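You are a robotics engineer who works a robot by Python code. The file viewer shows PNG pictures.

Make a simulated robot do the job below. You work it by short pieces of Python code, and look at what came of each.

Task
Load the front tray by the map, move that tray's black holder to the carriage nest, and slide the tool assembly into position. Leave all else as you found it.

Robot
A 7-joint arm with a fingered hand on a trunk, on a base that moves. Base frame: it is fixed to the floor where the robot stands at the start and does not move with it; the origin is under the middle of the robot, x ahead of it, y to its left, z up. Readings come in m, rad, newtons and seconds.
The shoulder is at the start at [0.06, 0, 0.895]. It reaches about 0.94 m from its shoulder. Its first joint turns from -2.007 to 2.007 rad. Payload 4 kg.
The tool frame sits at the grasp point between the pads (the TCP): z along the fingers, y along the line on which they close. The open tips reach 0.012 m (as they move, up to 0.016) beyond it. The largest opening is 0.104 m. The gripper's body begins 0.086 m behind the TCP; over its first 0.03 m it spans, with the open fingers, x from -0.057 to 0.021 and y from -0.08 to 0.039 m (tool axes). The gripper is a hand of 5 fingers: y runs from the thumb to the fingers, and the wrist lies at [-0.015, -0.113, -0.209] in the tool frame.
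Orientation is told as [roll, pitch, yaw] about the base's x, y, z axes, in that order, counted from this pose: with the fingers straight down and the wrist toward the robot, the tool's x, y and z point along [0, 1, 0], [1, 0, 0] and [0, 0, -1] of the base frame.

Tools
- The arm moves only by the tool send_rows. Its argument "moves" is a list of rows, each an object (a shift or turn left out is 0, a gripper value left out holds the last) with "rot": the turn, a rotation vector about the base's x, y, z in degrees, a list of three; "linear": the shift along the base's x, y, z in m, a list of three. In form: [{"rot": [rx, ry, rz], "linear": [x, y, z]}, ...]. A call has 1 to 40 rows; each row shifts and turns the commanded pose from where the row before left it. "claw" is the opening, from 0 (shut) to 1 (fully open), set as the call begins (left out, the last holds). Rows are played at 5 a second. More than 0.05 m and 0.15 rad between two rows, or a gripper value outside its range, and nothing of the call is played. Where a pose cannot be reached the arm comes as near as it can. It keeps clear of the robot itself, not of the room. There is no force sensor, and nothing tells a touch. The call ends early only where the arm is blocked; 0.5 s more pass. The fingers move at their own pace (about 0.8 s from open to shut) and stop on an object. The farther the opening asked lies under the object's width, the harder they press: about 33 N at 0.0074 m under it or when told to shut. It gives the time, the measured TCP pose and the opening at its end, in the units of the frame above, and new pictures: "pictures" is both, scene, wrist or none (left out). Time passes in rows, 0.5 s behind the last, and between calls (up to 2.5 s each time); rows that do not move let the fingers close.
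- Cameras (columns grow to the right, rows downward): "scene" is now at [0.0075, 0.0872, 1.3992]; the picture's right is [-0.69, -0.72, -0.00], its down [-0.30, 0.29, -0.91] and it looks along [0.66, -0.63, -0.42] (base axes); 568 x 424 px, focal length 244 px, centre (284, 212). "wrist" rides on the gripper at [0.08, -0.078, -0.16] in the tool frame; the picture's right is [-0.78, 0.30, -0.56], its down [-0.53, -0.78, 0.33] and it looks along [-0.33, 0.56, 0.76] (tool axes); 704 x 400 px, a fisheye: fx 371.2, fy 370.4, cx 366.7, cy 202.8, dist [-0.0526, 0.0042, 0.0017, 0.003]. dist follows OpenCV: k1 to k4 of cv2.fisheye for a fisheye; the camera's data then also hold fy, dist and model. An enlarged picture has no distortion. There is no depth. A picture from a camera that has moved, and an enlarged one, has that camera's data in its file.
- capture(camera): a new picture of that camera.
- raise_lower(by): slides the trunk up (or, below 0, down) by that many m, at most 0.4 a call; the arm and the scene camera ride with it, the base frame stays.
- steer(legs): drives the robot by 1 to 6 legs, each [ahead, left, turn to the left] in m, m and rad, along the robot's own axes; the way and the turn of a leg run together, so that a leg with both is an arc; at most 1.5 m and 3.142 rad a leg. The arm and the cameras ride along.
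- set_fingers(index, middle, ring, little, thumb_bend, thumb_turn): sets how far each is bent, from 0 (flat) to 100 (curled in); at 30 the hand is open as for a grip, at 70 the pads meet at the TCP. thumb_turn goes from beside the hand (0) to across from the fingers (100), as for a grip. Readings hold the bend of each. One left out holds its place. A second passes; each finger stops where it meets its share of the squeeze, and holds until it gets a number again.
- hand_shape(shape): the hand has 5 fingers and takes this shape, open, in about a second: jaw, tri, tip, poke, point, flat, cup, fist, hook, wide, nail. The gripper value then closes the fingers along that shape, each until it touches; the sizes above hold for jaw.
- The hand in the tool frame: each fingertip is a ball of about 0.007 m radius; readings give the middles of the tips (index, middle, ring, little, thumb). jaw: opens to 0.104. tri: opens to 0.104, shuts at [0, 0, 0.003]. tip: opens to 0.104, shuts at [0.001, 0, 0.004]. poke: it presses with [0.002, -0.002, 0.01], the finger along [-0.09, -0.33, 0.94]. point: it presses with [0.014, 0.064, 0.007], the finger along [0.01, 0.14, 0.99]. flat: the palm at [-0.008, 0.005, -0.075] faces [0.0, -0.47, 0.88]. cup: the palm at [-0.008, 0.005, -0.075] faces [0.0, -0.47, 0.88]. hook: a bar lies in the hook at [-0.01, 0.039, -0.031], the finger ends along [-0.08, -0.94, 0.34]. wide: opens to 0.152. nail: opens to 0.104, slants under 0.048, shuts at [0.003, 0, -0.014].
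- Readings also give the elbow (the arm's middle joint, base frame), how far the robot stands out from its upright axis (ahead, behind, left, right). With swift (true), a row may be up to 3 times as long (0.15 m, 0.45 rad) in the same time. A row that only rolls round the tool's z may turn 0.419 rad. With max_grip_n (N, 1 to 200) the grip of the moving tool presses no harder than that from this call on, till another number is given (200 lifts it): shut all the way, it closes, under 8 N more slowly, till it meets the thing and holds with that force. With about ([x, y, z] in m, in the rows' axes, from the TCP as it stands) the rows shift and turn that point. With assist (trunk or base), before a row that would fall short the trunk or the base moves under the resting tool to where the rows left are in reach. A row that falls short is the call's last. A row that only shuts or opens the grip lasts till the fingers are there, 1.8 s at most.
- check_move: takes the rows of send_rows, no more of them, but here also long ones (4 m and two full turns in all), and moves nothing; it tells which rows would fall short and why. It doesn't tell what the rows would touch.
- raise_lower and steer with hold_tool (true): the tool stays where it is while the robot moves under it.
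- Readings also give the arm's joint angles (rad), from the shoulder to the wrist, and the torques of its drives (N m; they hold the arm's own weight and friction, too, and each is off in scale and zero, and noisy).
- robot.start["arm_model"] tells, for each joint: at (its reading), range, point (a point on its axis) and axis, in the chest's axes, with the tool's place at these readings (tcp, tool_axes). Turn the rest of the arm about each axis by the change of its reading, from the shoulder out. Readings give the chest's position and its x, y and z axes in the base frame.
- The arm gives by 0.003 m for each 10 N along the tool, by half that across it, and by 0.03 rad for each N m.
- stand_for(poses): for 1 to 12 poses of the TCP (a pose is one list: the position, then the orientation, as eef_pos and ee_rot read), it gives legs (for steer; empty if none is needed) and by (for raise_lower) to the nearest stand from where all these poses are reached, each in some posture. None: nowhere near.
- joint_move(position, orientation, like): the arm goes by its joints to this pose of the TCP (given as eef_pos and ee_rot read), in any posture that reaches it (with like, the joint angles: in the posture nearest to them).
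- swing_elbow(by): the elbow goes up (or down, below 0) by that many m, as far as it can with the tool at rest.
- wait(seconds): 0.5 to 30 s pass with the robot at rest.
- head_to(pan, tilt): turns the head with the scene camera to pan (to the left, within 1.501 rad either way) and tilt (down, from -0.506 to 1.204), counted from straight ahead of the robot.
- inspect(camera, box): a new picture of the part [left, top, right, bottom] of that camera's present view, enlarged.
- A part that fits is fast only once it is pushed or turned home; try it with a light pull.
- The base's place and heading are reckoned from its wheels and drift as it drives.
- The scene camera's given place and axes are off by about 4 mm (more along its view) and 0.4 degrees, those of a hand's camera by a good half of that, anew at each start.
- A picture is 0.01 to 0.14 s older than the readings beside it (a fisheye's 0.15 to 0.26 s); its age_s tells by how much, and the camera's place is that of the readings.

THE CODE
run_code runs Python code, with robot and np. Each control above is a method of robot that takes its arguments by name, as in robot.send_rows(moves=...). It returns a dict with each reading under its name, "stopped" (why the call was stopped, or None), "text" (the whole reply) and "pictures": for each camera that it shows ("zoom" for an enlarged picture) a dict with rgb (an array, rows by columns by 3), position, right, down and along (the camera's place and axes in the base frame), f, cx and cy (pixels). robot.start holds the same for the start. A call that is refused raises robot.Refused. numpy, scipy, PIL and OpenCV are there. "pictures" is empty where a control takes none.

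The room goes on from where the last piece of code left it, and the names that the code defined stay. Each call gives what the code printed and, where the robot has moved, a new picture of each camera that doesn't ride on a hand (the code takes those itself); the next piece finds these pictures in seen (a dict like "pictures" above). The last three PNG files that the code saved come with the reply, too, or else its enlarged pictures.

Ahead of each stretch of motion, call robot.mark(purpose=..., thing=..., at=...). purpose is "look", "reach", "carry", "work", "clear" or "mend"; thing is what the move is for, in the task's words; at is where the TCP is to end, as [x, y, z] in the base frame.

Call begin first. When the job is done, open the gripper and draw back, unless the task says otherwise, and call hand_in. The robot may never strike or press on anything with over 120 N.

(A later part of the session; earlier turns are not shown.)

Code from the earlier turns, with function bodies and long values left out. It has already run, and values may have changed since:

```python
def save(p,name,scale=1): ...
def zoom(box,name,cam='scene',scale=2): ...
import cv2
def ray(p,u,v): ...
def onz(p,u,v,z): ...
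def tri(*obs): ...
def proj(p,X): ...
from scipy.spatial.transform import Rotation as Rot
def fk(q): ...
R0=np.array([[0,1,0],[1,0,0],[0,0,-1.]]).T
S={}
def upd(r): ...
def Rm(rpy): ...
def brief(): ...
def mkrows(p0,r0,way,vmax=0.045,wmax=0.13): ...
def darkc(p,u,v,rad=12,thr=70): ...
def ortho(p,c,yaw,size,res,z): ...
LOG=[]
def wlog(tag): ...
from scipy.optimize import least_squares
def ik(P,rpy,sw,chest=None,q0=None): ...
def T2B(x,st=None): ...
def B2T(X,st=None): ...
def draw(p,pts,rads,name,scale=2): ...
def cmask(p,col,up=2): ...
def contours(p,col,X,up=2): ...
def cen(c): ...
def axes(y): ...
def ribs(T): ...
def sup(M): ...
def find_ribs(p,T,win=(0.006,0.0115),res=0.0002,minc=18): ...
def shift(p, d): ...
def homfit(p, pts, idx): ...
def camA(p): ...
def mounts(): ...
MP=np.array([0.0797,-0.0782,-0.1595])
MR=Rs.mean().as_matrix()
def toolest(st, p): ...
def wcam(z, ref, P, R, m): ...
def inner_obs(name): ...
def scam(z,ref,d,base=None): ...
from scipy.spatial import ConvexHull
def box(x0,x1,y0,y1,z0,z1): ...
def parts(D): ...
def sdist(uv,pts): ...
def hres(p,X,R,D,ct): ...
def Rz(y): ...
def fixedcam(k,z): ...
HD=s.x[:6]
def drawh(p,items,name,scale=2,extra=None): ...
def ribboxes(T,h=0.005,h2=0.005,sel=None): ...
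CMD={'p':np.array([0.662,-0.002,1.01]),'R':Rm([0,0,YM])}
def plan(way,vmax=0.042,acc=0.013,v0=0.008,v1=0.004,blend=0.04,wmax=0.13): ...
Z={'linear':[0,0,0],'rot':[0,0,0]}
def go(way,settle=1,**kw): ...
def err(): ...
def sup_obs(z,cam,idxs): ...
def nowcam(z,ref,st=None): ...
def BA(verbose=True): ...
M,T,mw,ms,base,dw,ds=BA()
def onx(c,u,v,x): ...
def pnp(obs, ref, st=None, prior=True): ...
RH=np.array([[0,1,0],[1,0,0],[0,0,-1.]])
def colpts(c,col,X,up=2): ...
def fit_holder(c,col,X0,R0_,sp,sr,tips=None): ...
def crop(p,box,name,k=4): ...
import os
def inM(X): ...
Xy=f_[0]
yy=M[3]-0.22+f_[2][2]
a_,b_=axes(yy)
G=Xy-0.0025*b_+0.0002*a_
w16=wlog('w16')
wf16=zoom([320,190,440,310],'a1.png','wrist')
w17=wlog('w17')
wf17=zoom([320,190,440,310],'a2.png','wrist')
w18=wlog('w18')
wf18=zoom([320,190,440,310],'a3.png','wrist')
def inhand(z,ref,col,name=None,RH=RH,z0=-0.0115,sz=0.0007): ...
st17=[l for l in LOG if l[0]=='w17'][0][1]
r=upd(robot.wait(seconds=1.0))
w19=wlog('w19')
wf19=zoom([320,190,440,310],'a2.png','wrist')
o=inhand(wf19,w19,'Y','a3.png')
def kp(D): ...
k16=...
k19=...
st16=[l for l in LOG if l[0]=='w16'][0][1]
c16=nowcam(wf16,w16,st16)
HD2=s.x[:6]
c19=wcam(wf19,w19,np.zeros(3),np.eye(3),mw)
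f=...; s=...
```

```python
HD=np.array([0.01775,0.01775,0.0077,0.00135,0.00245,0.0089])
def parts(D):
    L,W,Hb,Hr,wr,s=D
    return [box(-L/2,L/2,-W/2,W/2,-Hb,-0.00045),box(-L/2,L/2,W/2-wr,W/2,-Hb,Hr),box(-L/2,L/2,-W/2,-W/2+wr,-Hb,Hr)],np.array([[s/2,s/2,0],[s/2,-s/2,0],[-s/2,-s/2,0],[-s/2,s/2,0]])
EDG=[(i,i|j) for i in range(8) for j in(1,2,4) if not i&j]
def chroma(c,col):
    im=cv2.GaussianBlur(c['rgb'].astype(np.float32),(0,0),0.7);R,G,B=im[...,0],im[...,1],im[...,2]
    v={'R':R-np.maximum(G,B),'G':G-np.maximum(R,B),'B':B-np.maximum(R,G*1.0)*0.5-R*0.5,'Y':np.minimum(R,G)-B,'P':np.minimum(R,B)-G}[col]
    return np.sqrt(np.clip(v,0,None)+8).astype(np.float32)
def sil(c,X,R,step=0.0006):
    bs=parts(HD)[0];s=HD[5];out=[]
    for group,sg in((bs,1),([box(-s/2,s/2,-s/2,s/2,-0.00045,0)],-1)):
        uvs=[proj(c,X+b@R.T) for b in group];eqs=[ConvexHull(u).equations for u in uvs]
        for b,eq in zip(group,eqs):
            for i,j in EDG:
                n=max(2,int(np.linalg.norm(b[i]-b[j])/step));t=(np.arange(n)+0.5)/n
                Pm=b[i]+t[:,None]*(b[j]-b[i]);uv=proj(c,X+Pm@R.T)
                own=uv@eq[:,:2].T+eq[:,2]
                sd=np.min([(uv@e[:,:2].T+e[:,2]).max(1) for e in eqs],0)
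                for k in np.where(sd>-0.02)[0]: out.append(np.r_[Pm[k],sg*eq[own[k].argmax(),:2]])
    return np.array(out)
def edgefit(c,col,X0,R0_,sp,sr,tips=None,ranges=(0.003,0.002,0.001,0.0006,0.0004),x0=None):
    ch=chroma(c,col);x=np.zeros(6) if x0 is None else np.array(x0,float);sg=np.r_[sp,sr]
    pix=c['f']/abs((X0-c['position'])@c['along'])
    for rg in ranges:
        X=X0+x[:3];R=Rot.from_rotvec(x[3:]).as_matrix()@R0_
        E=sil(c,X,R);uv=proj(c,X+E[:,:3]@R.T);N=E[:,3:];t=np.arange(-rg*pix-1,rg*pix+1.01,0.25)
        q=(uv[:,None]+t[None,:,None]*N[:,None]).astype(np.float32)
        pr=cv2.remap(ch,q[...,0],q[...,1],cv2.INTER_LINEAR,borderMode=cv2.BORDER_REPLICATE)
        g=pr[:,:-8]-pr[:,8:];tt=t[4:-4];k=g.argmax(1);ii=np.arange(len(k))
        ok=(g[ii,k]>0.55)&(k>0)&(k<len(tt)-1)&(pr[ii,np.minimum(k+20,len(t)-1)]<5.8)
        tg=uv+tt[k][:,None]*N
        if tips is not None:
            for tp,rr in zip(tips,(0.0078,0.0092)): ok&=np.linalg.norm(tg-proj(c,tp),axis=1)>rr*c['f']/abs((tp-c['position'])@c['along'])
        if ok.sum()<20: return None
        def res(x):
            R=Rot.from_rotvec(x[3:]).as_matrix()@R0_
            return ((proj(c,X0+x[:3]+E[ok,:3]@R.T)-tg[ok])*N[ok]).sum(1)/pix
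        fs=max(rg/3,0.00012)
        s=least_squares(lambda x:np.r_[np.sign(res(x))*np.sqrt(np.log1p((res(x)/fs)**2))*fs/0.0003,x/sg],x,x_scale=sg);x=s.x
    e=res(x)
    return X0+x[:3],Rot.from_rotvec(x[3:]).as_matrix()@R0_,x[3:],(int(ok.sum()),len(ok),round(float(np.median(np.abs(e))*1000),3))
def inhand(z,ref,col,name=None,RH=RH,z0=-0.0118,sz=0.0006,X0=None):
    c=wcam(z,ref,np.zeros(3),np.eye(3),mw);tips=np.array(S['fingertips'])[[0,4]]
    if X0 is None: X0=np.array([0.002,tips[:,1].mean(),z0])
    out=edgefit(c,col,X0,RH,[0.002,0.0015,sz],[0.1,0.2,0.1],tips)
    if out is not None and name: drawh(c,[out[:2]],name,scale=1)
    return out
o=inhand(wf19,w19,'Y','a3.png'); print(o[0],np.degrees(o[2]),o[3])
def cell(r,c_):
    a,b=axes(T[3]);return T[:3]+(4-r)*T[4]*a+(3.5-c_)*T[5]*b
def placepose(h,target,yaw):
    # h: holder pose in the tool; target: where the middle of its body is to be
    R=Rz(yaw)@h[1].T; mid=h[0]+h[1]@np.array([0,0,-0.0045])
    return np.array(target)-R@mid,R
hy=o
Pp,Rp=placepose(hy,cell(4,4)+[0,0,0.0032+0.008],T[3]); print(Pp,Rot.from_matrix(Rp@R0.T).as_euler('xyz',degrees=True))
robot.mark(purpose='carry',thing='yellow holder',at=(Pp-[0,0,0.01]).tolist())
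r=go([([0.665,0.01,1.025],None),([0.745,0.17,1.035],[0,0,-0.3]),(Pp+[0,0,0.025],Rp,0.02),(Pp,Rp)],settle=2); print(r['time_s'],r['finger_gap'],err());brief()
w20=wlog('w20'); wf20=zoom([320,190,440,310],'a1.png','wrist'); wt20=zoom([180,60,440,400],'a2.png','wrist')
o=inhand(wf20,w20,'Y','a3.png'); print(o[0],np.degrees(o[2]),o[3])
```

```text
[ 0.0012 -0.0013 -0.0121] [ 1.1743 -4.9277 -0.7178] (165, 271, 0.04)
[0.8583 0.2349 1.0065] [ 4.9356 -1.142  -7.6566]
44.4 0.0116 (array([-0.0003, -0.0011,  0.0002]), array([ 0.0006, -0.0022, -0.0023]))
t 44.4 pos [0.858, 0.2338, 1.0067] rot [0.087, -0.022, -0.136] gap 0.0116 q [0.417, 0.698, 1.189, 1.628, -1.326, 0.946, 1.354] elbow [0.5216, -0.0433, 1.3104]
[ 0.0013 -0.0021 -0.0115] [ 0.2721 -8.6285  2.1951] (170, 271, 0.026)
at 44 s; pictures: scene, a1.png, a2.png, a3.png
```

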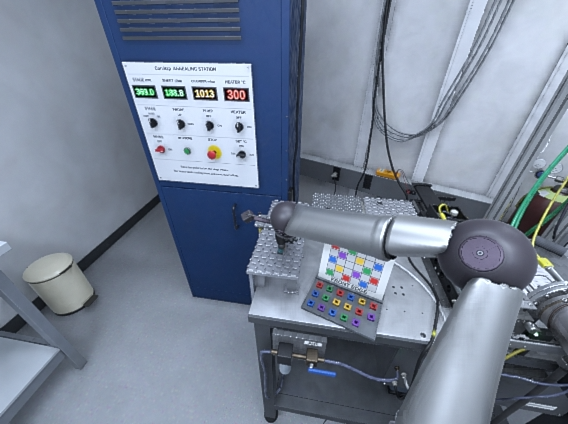

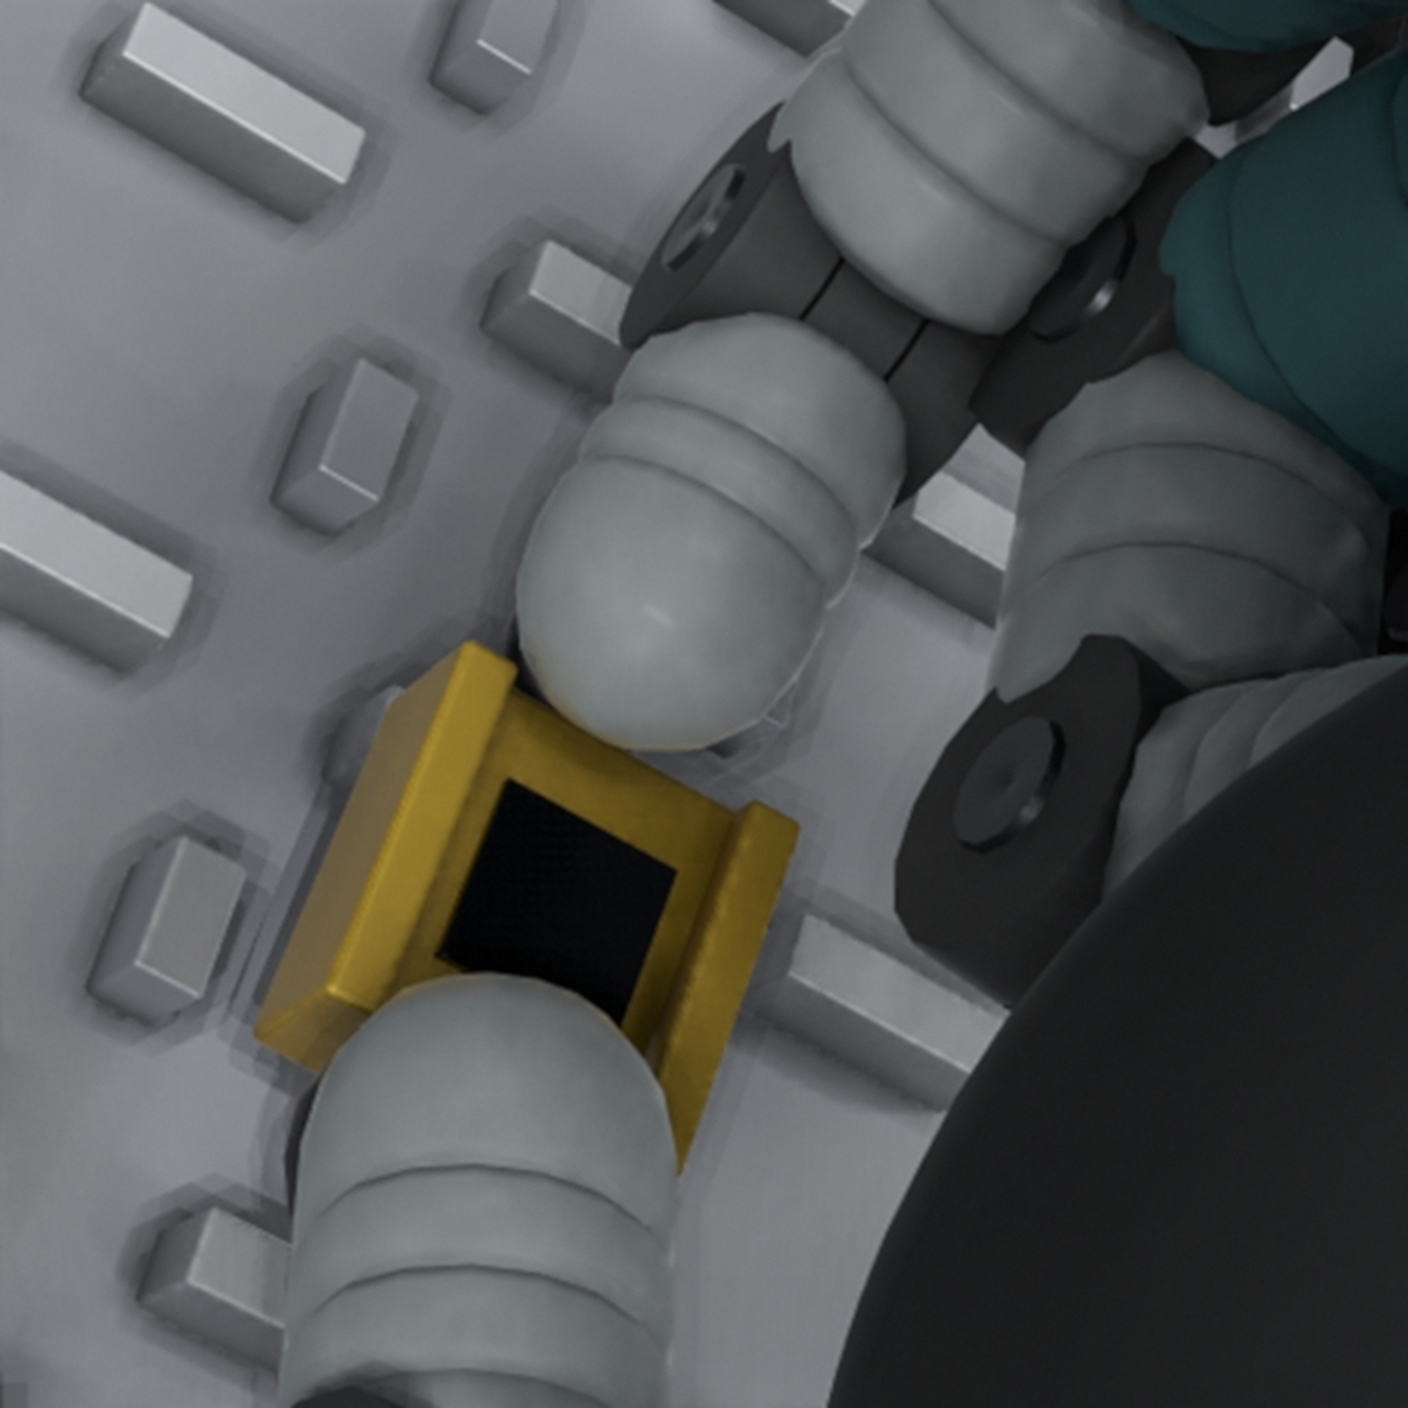

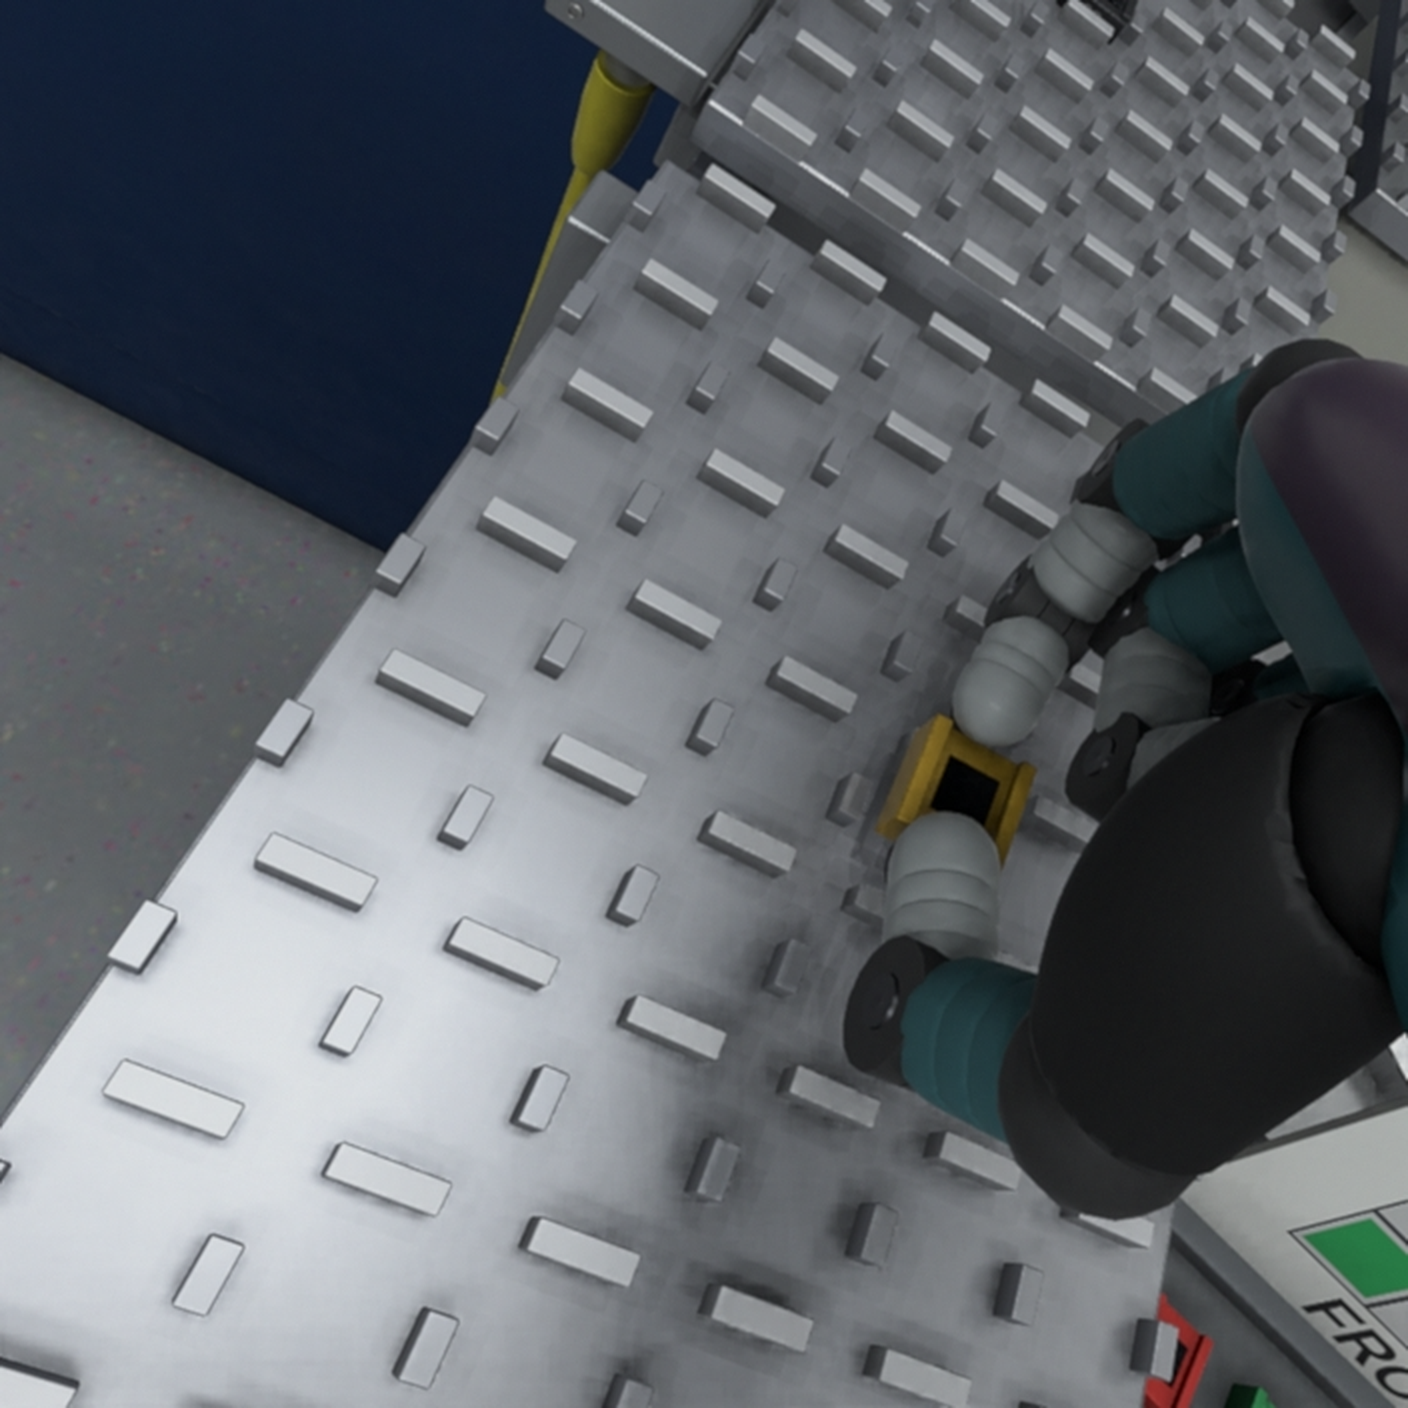

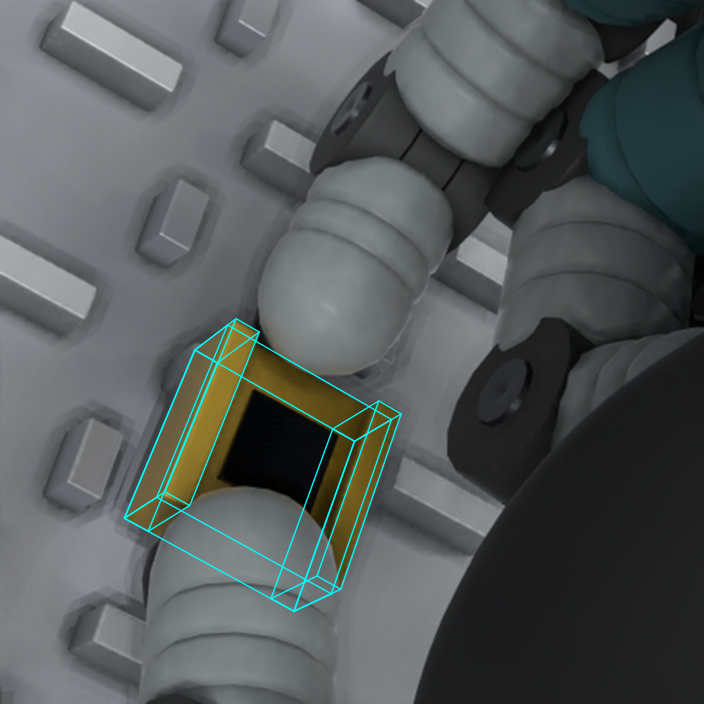

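```python
RHT=0.0048
def ribedges():
    out=[]
    def add(cx,cy,hx,hy):
        for n,t,hl,hn in(((1,0),(0,1),hy,hx),((-1,0),(0,1),hy,hx),((0,1),(1,0),hx,hy),((0,-1),(1,0),hx,hy)):
            m=max(2,int(2*hl/0.0016))
            for s_ in np.linspace(-hl+0.0007,hl-0.0007,m):
                for z in(0,-RHT): out.append([cx+n[0]*hn+t[0]*s_,cy+n[1]*hn+t[1]*s_,z,n[0],n[1],t[0],t[1]])
    for i in range(8):
        for j in range(6): add((3.5-i)*T[4],(2.5-j)*T[5],0.0017,0.0067)
    for i in range(7):
        for j in range(7): add((3-i)*T[4],(3-j)*T[5],0.0033,0.0017)
    return np.array(out)
RE=ribedges()
HANDPOLY=(np.array([(575,370),(630,270),(715,210),(1126,150),(1126,640),(505,640),(505,500),(520,420)])/1.6).astype(np.float32)
FILLED={(1,6):'K'}
def traypose(zs,ref,st=None,name=None):
    P,R=toolest(st or S,ref);RT=Rz(T[3])
    X=T[:3]+RE[:,:3]@RT.T;Nn=np.c_[RE[:,3:5],np.zeros(len(RE))]@RT.T;Tt=np.c_[RE[:,5:7],np.zeros(len(RE))]@RT.T
    cw=wcam(ref,ref,P,R,mw);uvn=proj(cw,X)
    free=np.array([cv2.pointPolygonTest(HANDPOLY,(float(u),float(v)),False)<0 for u,v in uvn])
    vis=free&((RE[:,2]==0)|(((cw['position']-X)*Nn).sum(1)>0.03))&(np.linalg.norm(X-P,axis=1)<0.13)
    data=[]
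    for z in zs:
        c=wcam(z,ref,P,R,mw);uv=proj(c,X);h,w_=z['rgb'].shape[:2]
        ok=vis&(uv[:,0]>20)&(uv[:,0]<w_-20)&(uv[:,1]>20)&(uv[:,1]<h-20)
        rgb=z['rgb'].astype(np.float32);g=cv2.GaussianBlur(np.log(rgb.mean(2)+20),(0,0),0.8)
        col=cv2.dilate(((rgb.max(2)-rgb.min(2))>38).astype('uint8'),np.ones((7,7),'uint8'))
        gx=cv2.Sobel(g,cv2.CV_32F,1,0)*(1-col);gy=cv2.Sobel(g,cv2.CV_32F,0,1)*(1-col)
        t=proj(c,X[ok]+0.001*Tt[ok])-uv[ok];t/=np.linalg.norm(t,axis=1)[:,None];N=np.c_[-t[:,1],t[:,0]]
        data.append((z,X[ok],N,gx.astype(np.float32),gy.astype(np.float32),RE[ok,2]==0,c['f']/0.19))
    def cam(z,d): return wcam(z,ref,P+d[:3],Rot.from_rotvec(d[3:]).as_matrix()@R,mw)
    def samp(gx,gy,q,N):
        q=q.astype(np.float32);return np.abs(cv2.remap(gx,q[...,0],q[...,1],cv2.INTER_LINEAR)*N[:,None,0]+cv2.remap(gy,q[...,0],q[...,1],cv2.INTER_LINEAR)*N[:,None,1])
    best=None
    for dx in np.arange(-0.0036,0.0037,0.0003):
        for dy in np.arange(-0.0036,0.0037,0.0003):
            d=np.array([dx,dy,0,0,0,0]);sc=sum(np.minimum(samp(gx,gy,proj(cam(z,d),Xo)[:,None],N),0.5).sum() for z,Xo,N,gx,gy,top,pix in data if len(Xo))
            if best is None or sc>best[0]: best=(sc,d)
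    d=best[1];sg=np.r_[[0.0012]*3,[0.002]*3]
    for rg in(0.0007,0.0005,0.0004):
        ob=[]
        for z,Xo,N,gx,gy,top,pix in data:
            if not top.any(): continue
            Xo,N=Xo[top],N[top];uv=proj(cam(z,d),Xo);t=np.arange(-rg*pix,rg*pix+0.01,0.2);pr=samp(gx,gy,uv[:,None]+t[None,:,None]*N[:,None],N)
            k=pr.argmax(1);ok=(pr.max(1)>0.15)&(k>0)&(k<len(t)-1);ob.append((z,Xo[ok],N[ok],(uv+t[k][:,None]*N)[ok],pix))
        res=lambda d:np.concatenate([((proj(cam(z,d),Xo)-tg)*N).sum(1)/pix for z,Xo,N,tg,pix in ob])
        s=least_squares(lambda d:np.r_[res(d)/0.0004,d/sg],d,x_scale=sg,loss='soft_l1',f_scale=0.5);d=s.x
    e=res(d)
    return P+d[:3],Rot.from_rotvec(d[3:]).as_matrix()@R,d,(len(e),round(float(np.median(np.abs(e))*1000),3))
P,R,d,e=traypose([wt20,wf20],w20);print(P,d,e,S['fingertips'][0],S['fingertips'][4])
def inT(X,r,c_):
    a,b=axes(T[3]);D=X-cell(r,c_);return np.array([D@a,D@b,D[2]])*1000
def rel(h,P,R,r,c_):
    mid=P+R@(h[0]+h[1]@np.array([0,0,-0.0045]));E=Rot.from_matrix(Rz(T[3]).T@R@h[1]).as_rotvec(degrees=True)
    return inT(mid,r,c_).round(2),E.round(1)
print(rel(o,P,R,4,4))
drawh(wcam(wf20,w20,P,R,mw),[(P+R@o[0],R@o[1])],'a1.png',extra=ribboxes(T,RHT,RHT,sel=lambda i,j:1<=i<=5 and 1<=j<=4))
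```

```text
[0.8605 0.2357 1.007 ] [ 0.0022  0.0016  0.0006 -0.0009  0.0029 -0.0011] (794, 0.15) [0.0035, 0.0132, -0.0126] [0.0037, -0.0153, -0.0142]
(array([ 1.42,  0.96, 11.06]), array([-3.7, -0.7, -3.2]))
at 44 s; pictures: a1.png
```

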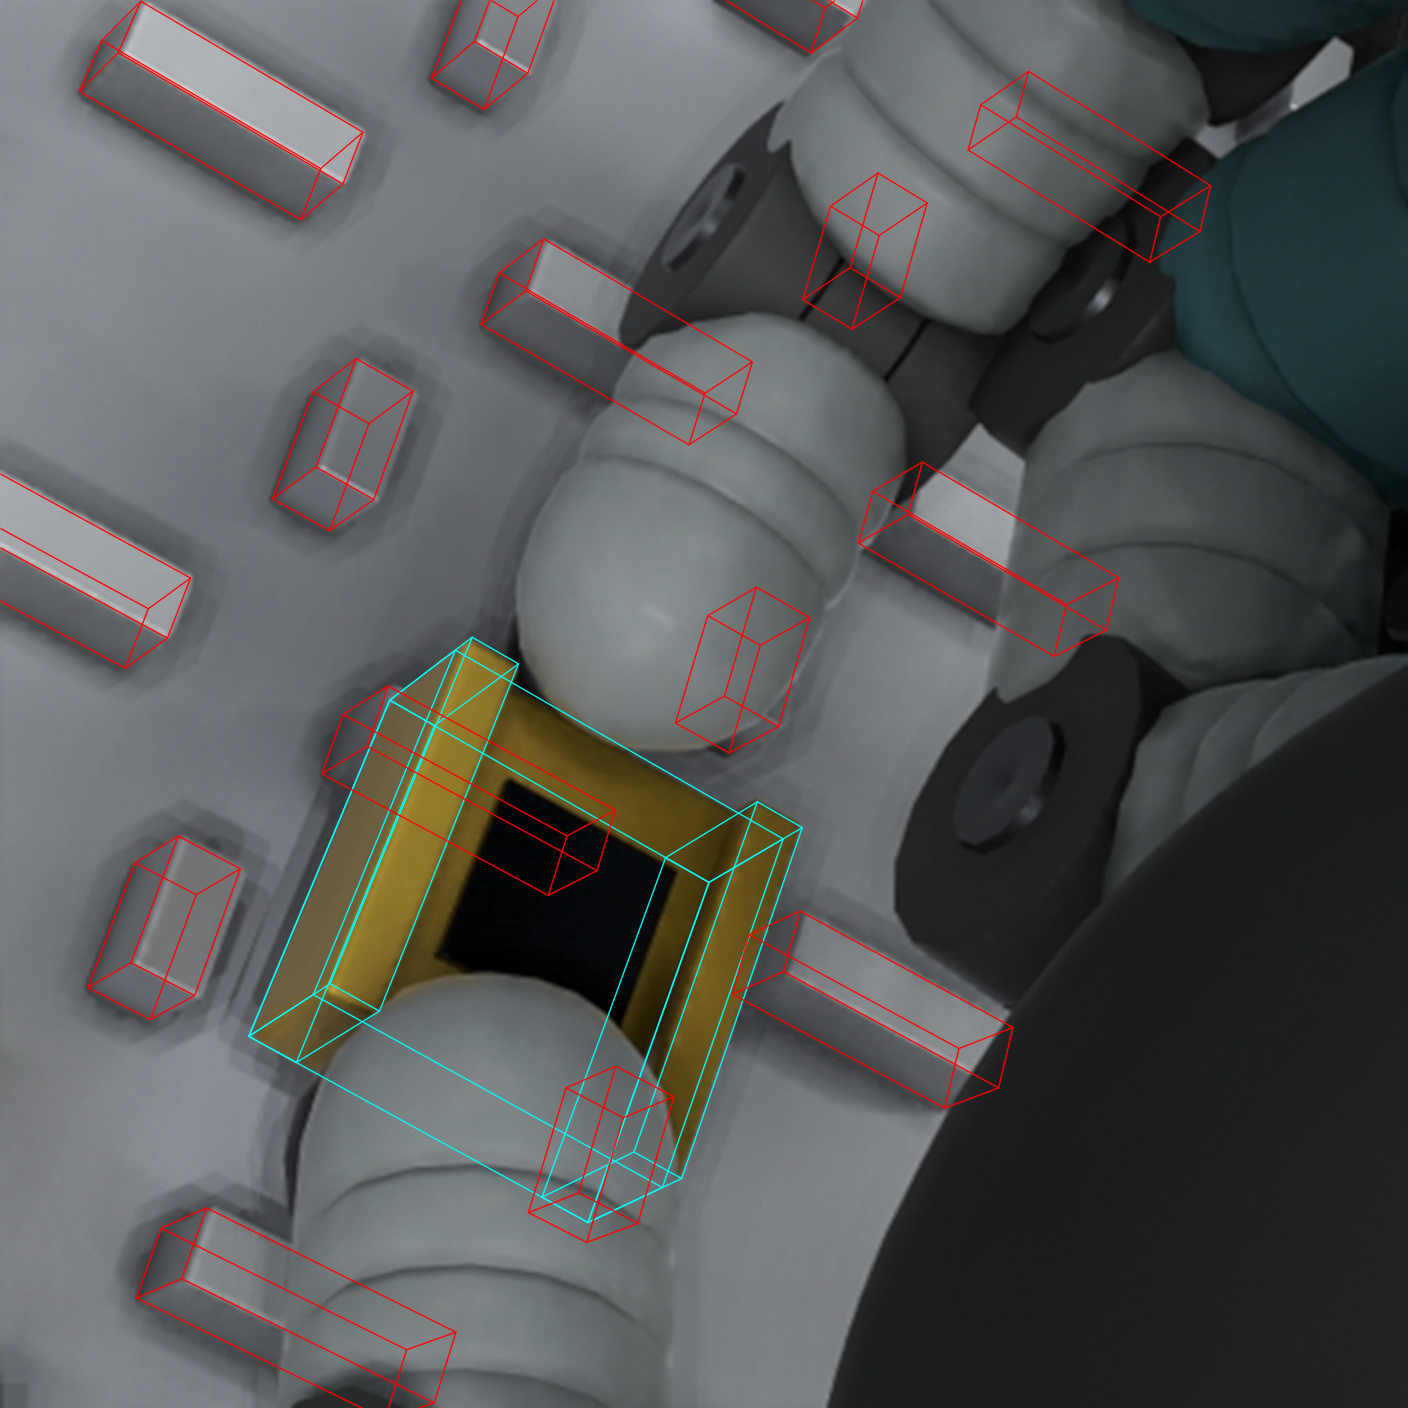

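```python
def corr(h,P,R,target,yaw,full=True):
    Pd,Rd=placepose(h,target,yaw)
    return CMD['p']+(Pd-P),Rd@R.T@CMD['R']
Pn,Rn=corr(o,P,R,cell(4,4)+[0,0,0.0014],T[3])
r=go([(Pn,Rn)],settle=1,v0=0.004,acc=0.002,v1=0.002,vmax=0.005,wmax=0.04); print(r['time_s'],r['finger_gap'],err(),r['joint torques'])
w21=wlog('w21'); wf21=zoom([320,190,440,310],'a1.png','wrist'); wt21=zoom([180,60,440,400],'b2.png','wrist');os.remove('b2.png')
o=inhand(wf21,w21,'Y',sz=0.0004,z0=-0.0115); print(o[0],np.degrees(o[2]),o[3])
P,R,d,e=traypose([wt21,wf21],w21);print(P,d,e,rel(o,P,R,4,4))
```

```text
45.4 0.0116 (array([0.0001, 0.0013, 0.0007]), array([-0.0016,  0.0009,  0.0018])) [0.19, -16.07, 4.02, -6.53, -0.7, -0.08, -0.11]
[ 0.0021 -0.0023 -0.0115] [  0.3778 -22.6506   2.252 ] (169, 272, 0.039)
[0.8578 0.2342 0.9984] [ 0.0006 -0.0017  0.0009 -0.0065  0.0004 -0.0112] (701, 0.131) (array([-1.28, -1.68,  2.68]), array([-14.4,  -0.2,  -0.4]))
at 45 s; pictures: scene, a1.png
```

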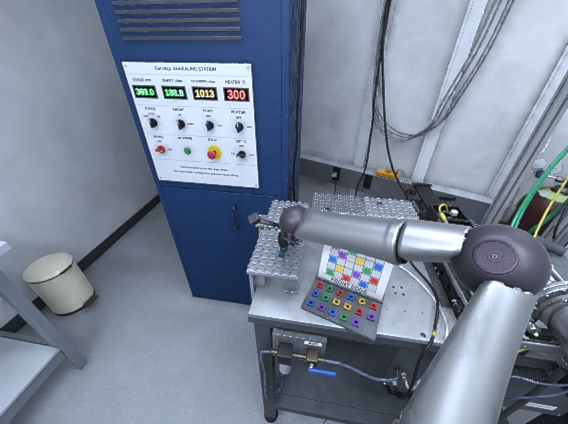

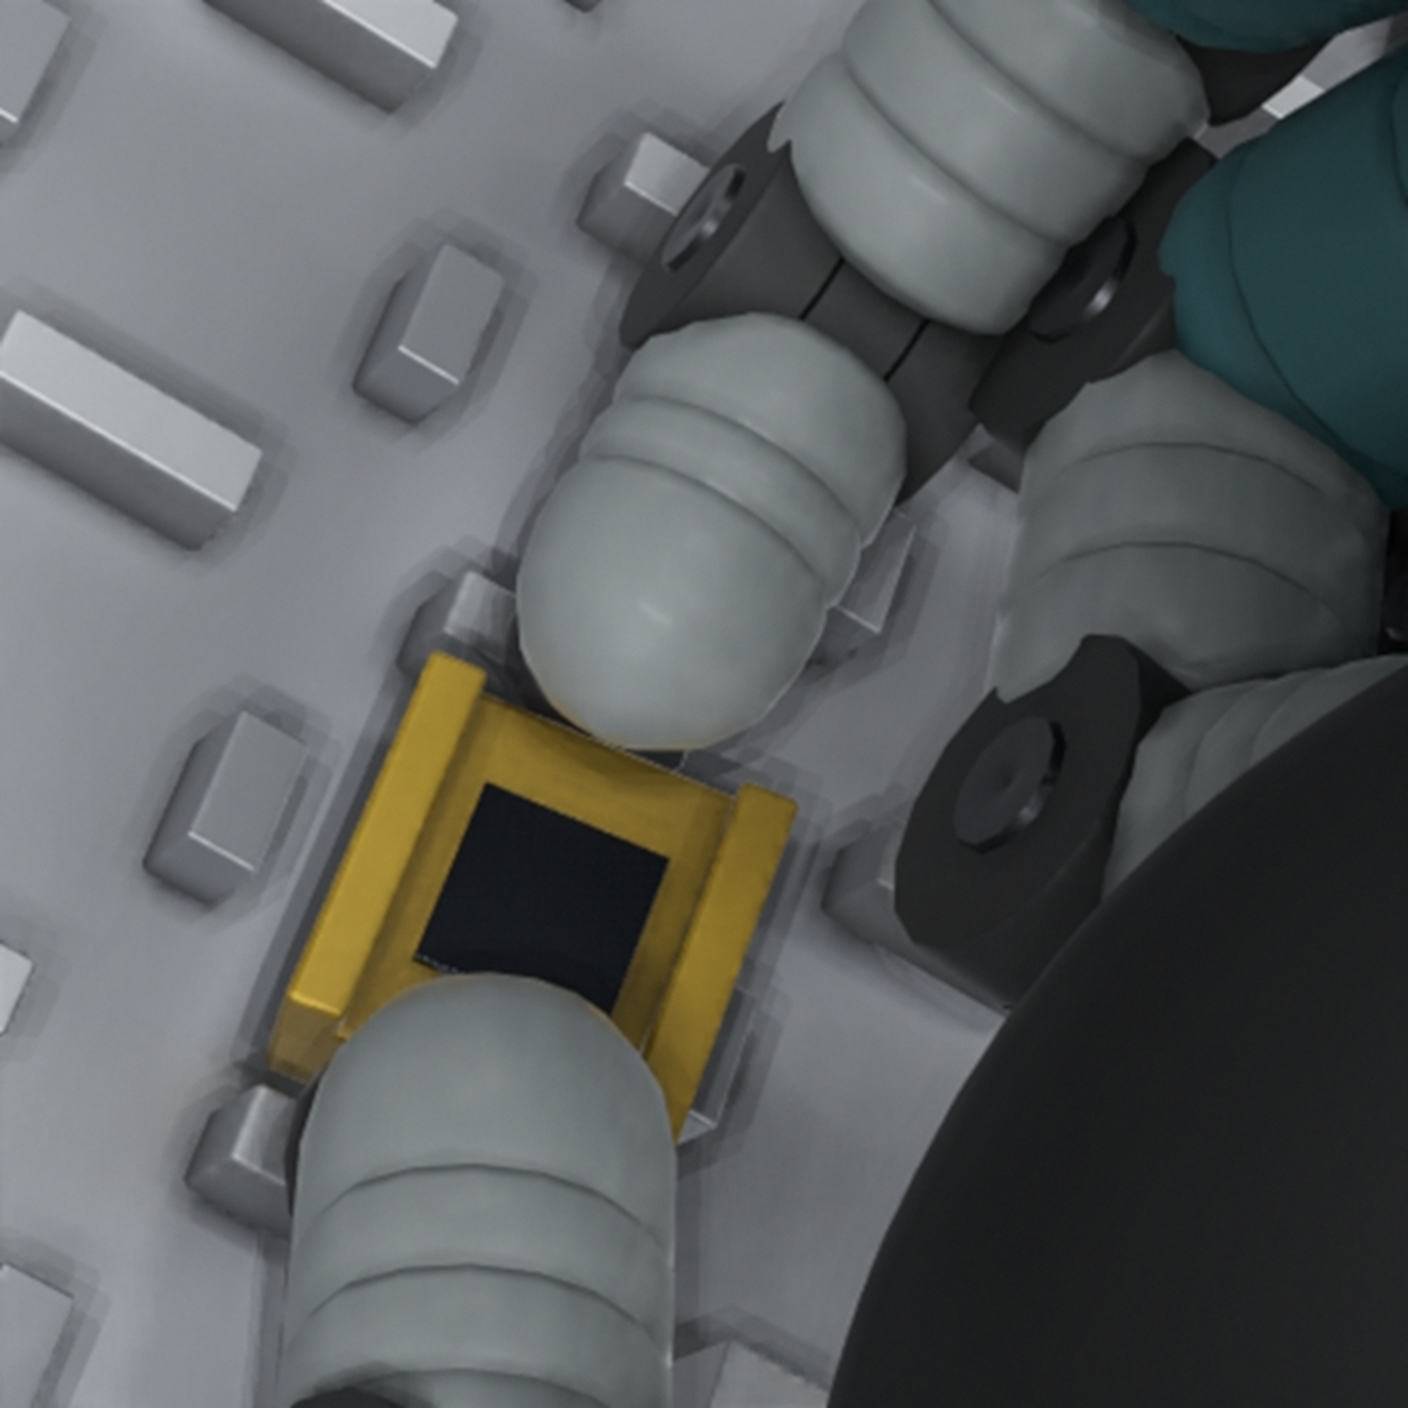

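```python
drawh(wcam(wf21,w21,P,R,mw),[(P+R@o[0],R@o[1])],'a1.png',scale=1,extra=ribboxes(T,RHT,RHT,sel=lambda i,j:1<=i<=5 and 1<=j<=4))
print(S['eef_pos'],S['ee_rot'],w21['position']-camA(w21)@MR.T@MP)
r=upd(robot.wait(seconds=0.5)); print(r['time_s'],r['finger_gap'],err(),r['joint torques'])
w22=wlog('w22'); wf22=zoom([320,190,440,310],'b1.png','wrist'); wt22=zoom([180,60,440,400],'b2.png','wrist');os.remove('b2.png');os.remove('b1.png')
o=inhand(wf22,w22,'Y',sz=0.0004,z0=-0.0115); print(o[0],np.degrees(o[2]),o[3])
P,R,d,e=traypose([wt22,wf22],w22);print(P,d,e,rel(o,P,R,4,4))
drawh(wcam(wf22,w22,P,R,mw),[(P+R@o[0],R@o[1])],'a2.png',scale=1,extra=ribboxes(T,RHT,RHT,sel=lambda i,j:1<=i<=5 and 1<=j<=4))
drawh(wcam(wt22,w22,P,R,mw),[],'a3.png',scale=2,extra=ribboxes(T,RHT,RHT,sel=lambda i,j:j<=3))
```

```text
[0.8569, 0.236, 0.9975] [0.15, -0.008, -0.077] [0.858  0.2357 0.9976]
45.9 0.0117 (array([-0.0001,  0.0013,  0.0005]), array([0.0005, 0.0017, 0.0019])) [0.17, -15.43, 3.33, -6.85, -0.72, -0.11, -0.13]
[ 0.0023 -0.0021 -0.0114] [  0.402  -21.9462   2.686 ] (178, 272, 0.053)
[0.8571 0.2342 0.9978] [ 0.0001 -0.0017  0.0004 -0.0006  0.0022  0.0003] (772, 0.15) (array([-1.74, -1.66,  2.07]), array([-13.3,   0. ,  -0.2]))
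at 46 s; pictures: scene, a1.png, a2.png, a3.png
```

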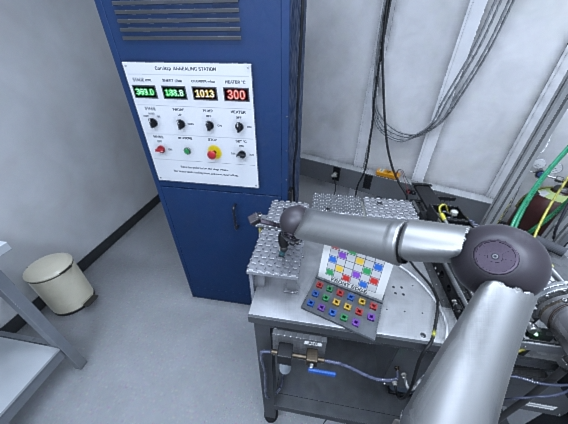

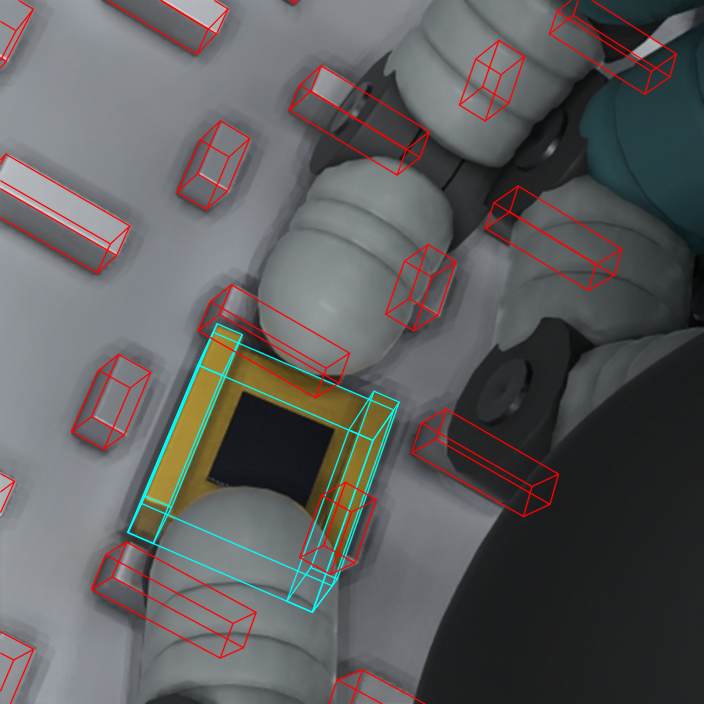

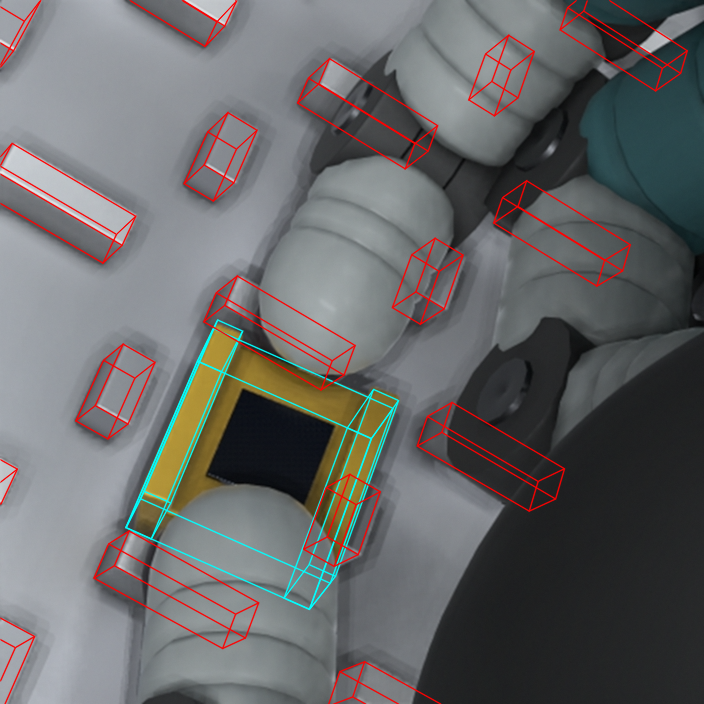

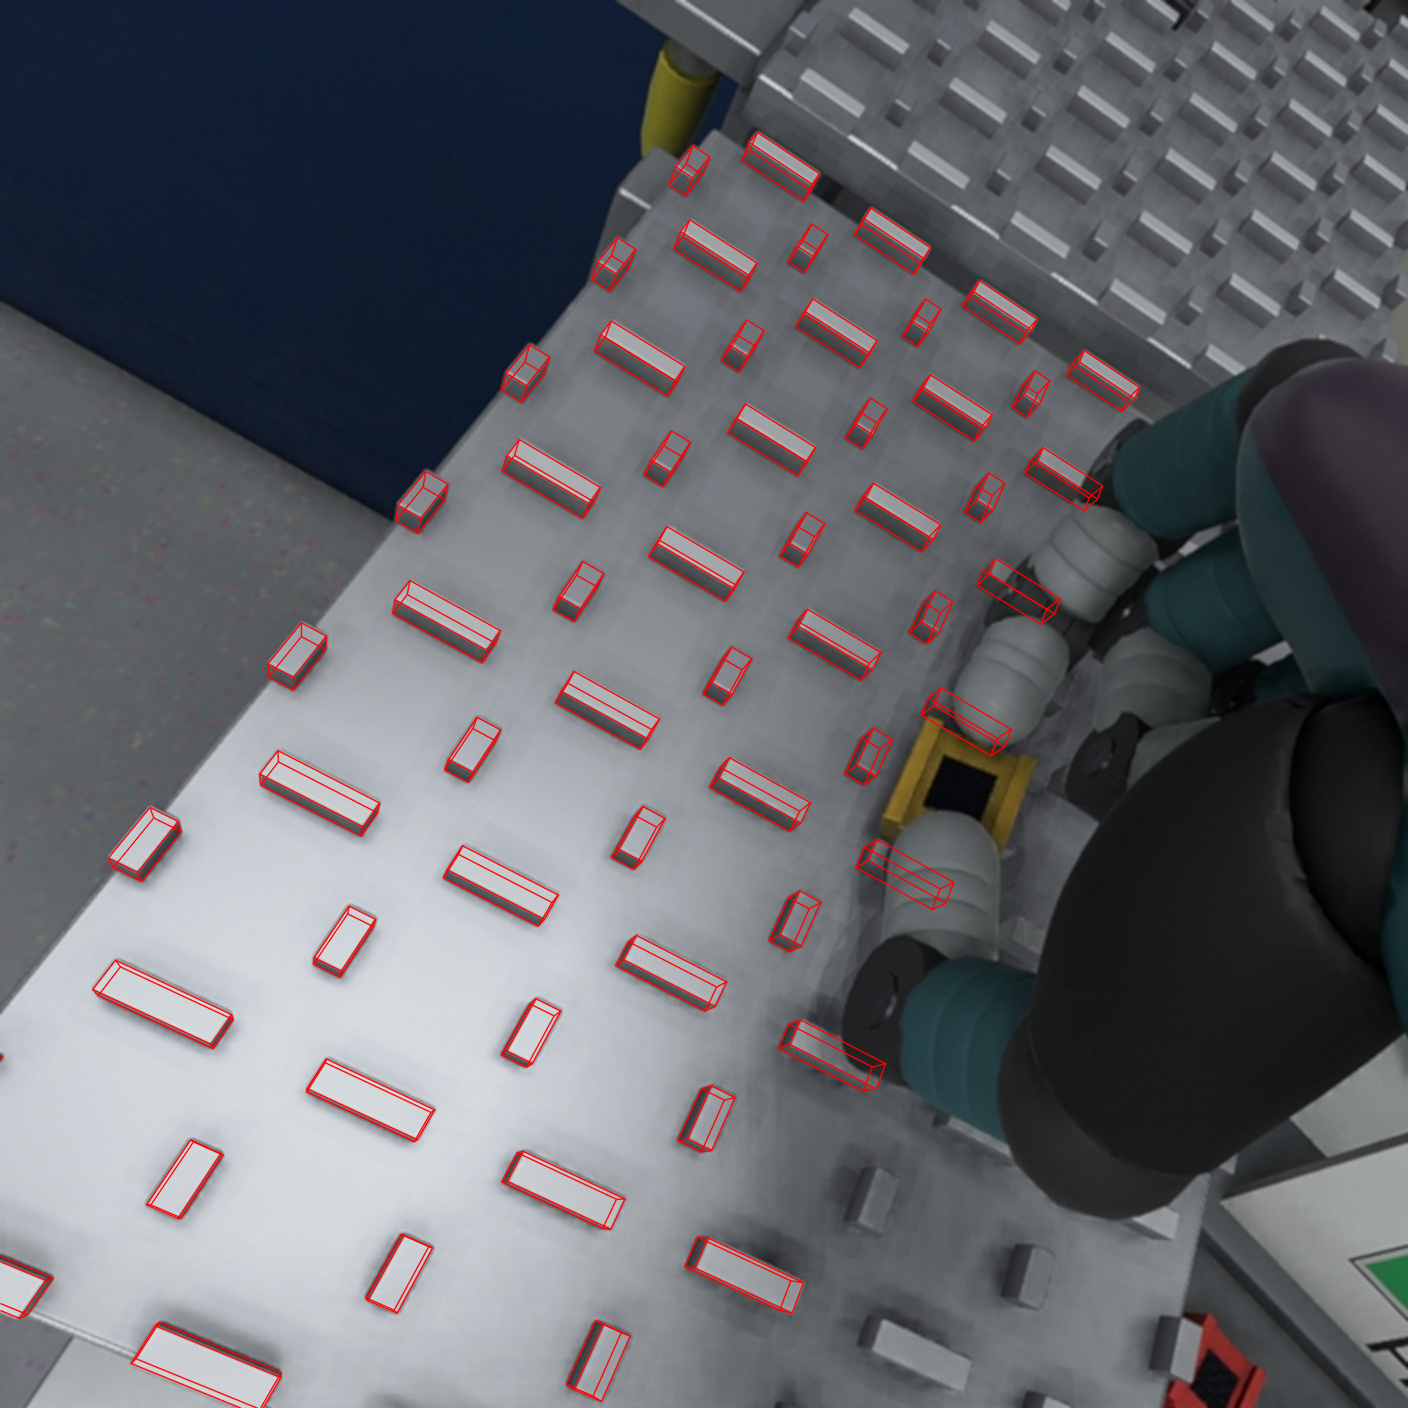

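```python
aT,bT=axes(T[3])
r=go([(CMD['p']+0.0026*bT+0.0015*aT,None)],settle=2); print(r['time_s'],r['finger_gap'],err(),r['joint torques'])
def tz(col,r_,c_,name=None,**kw):
    w_=wlog('t'); zf=robot.inspect(camera='wrist',box=[320,190,440,310])['pictures']['zoom']; zt_=robot.inspect(camera='wrist',box=[180,60,440,400])['pictures']['zoom']
    h=inhand(zf,w_,col,**kw);P,R,d,e=traypose([zt_,zf],w_)
    print(' hand',h[0]*1000,np.degrees(h[2]).round(1),h[3],'| true-cmd',(P-CMD['p'])*1000,'true-read',(P-S['eef_pos'])*1000,e,'| rel',*rel(h,P,R,r_,c_))
    if name: drawh(wcam(zf,w_,P,R,mw),[(P+R@h[0],R@h[1])],name,scale=1)
    return h,P,R,w_,zf
o,P,R,_,_=tz('Y',4,4,'a1.png',sz=0.0004,z0=-0.0115)
```

```text
46.9 0.0123 (array([-0.0009,  0.0002, -0.0005]), array([0.0005, 0.0017, 0.0019])) [-0.04, -17.35, 4.56, -7.01, -1.07, -0.33, 0.01]
 hand [  2.0413  -1.7558 -11.4607] [  1.9 -24.   -1.4] (177, 272, 0.047) | true-cmd [ 0.3111 -1.3708  0.7577] true-read [ 1.1826 -1.5265  1.3064] (761, 0.143) | rel [ 0.13 -0.26  1.93] [-15.4   1.2   3.9]
at 47 s; pictures: scene, a1.png
```

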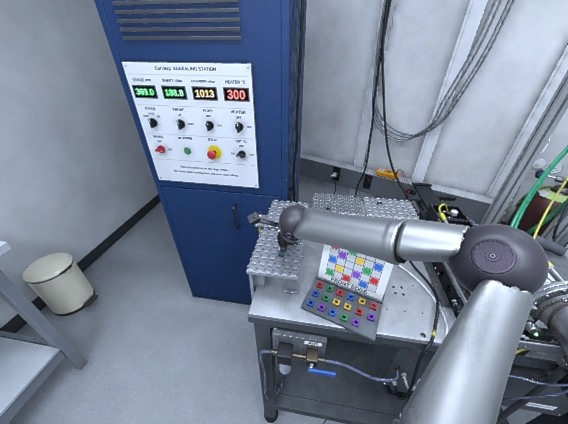

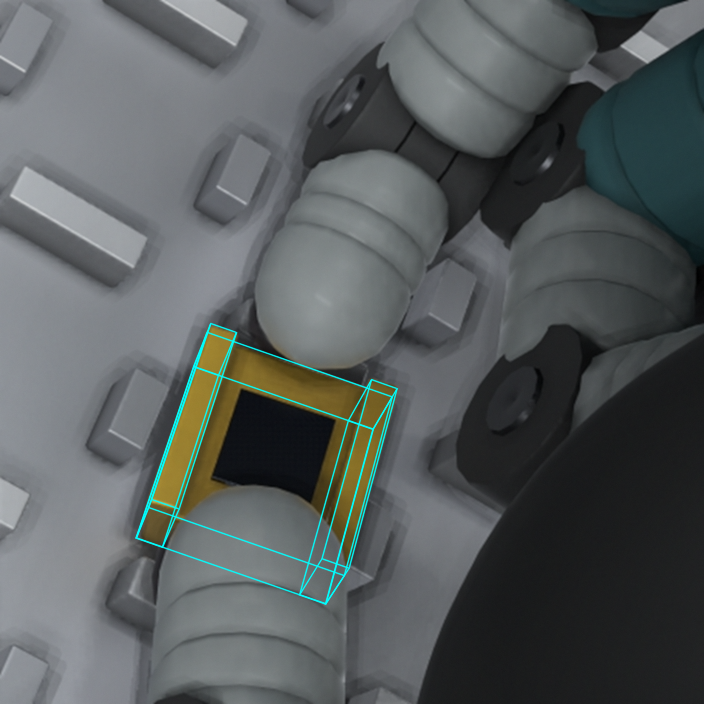

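```python
robot.mark(purpose='clear',thing='yellow holder',at=(CMD['p']+[0,0,0.025]).tolist())
r=upd(robot.send_rows(moves=[Z],claw=0.225)); print(r['time_s'],r['finger_gap'],r['fingertips'][0],r['fingertips'][4])
wa=wlog('a');za=zoom([320,190,440,310],'a1.png','wrist')
r=go([(CMD['p']+[-0.003,0,0.028],[0,0,-0.15])],settle=0,v0=0.006,v1=0.012); print(r['time_s'],r['finger_gap'],err())
wa=wlog('a');za=zoom([280,190,420,330],'a2.png','wrist')
```

```text
48.3 0.0228 [0.0031, 0.0195, -0.0127] [0.0023, -0.0201, -0.015]
49.6 0.0228 (array([-0.0005, -0.0006,  0.0002]), array([0.0046, 0.0034, 0.001 ]))
at 50 s; pictures: scene, a1.png, a2.png
```

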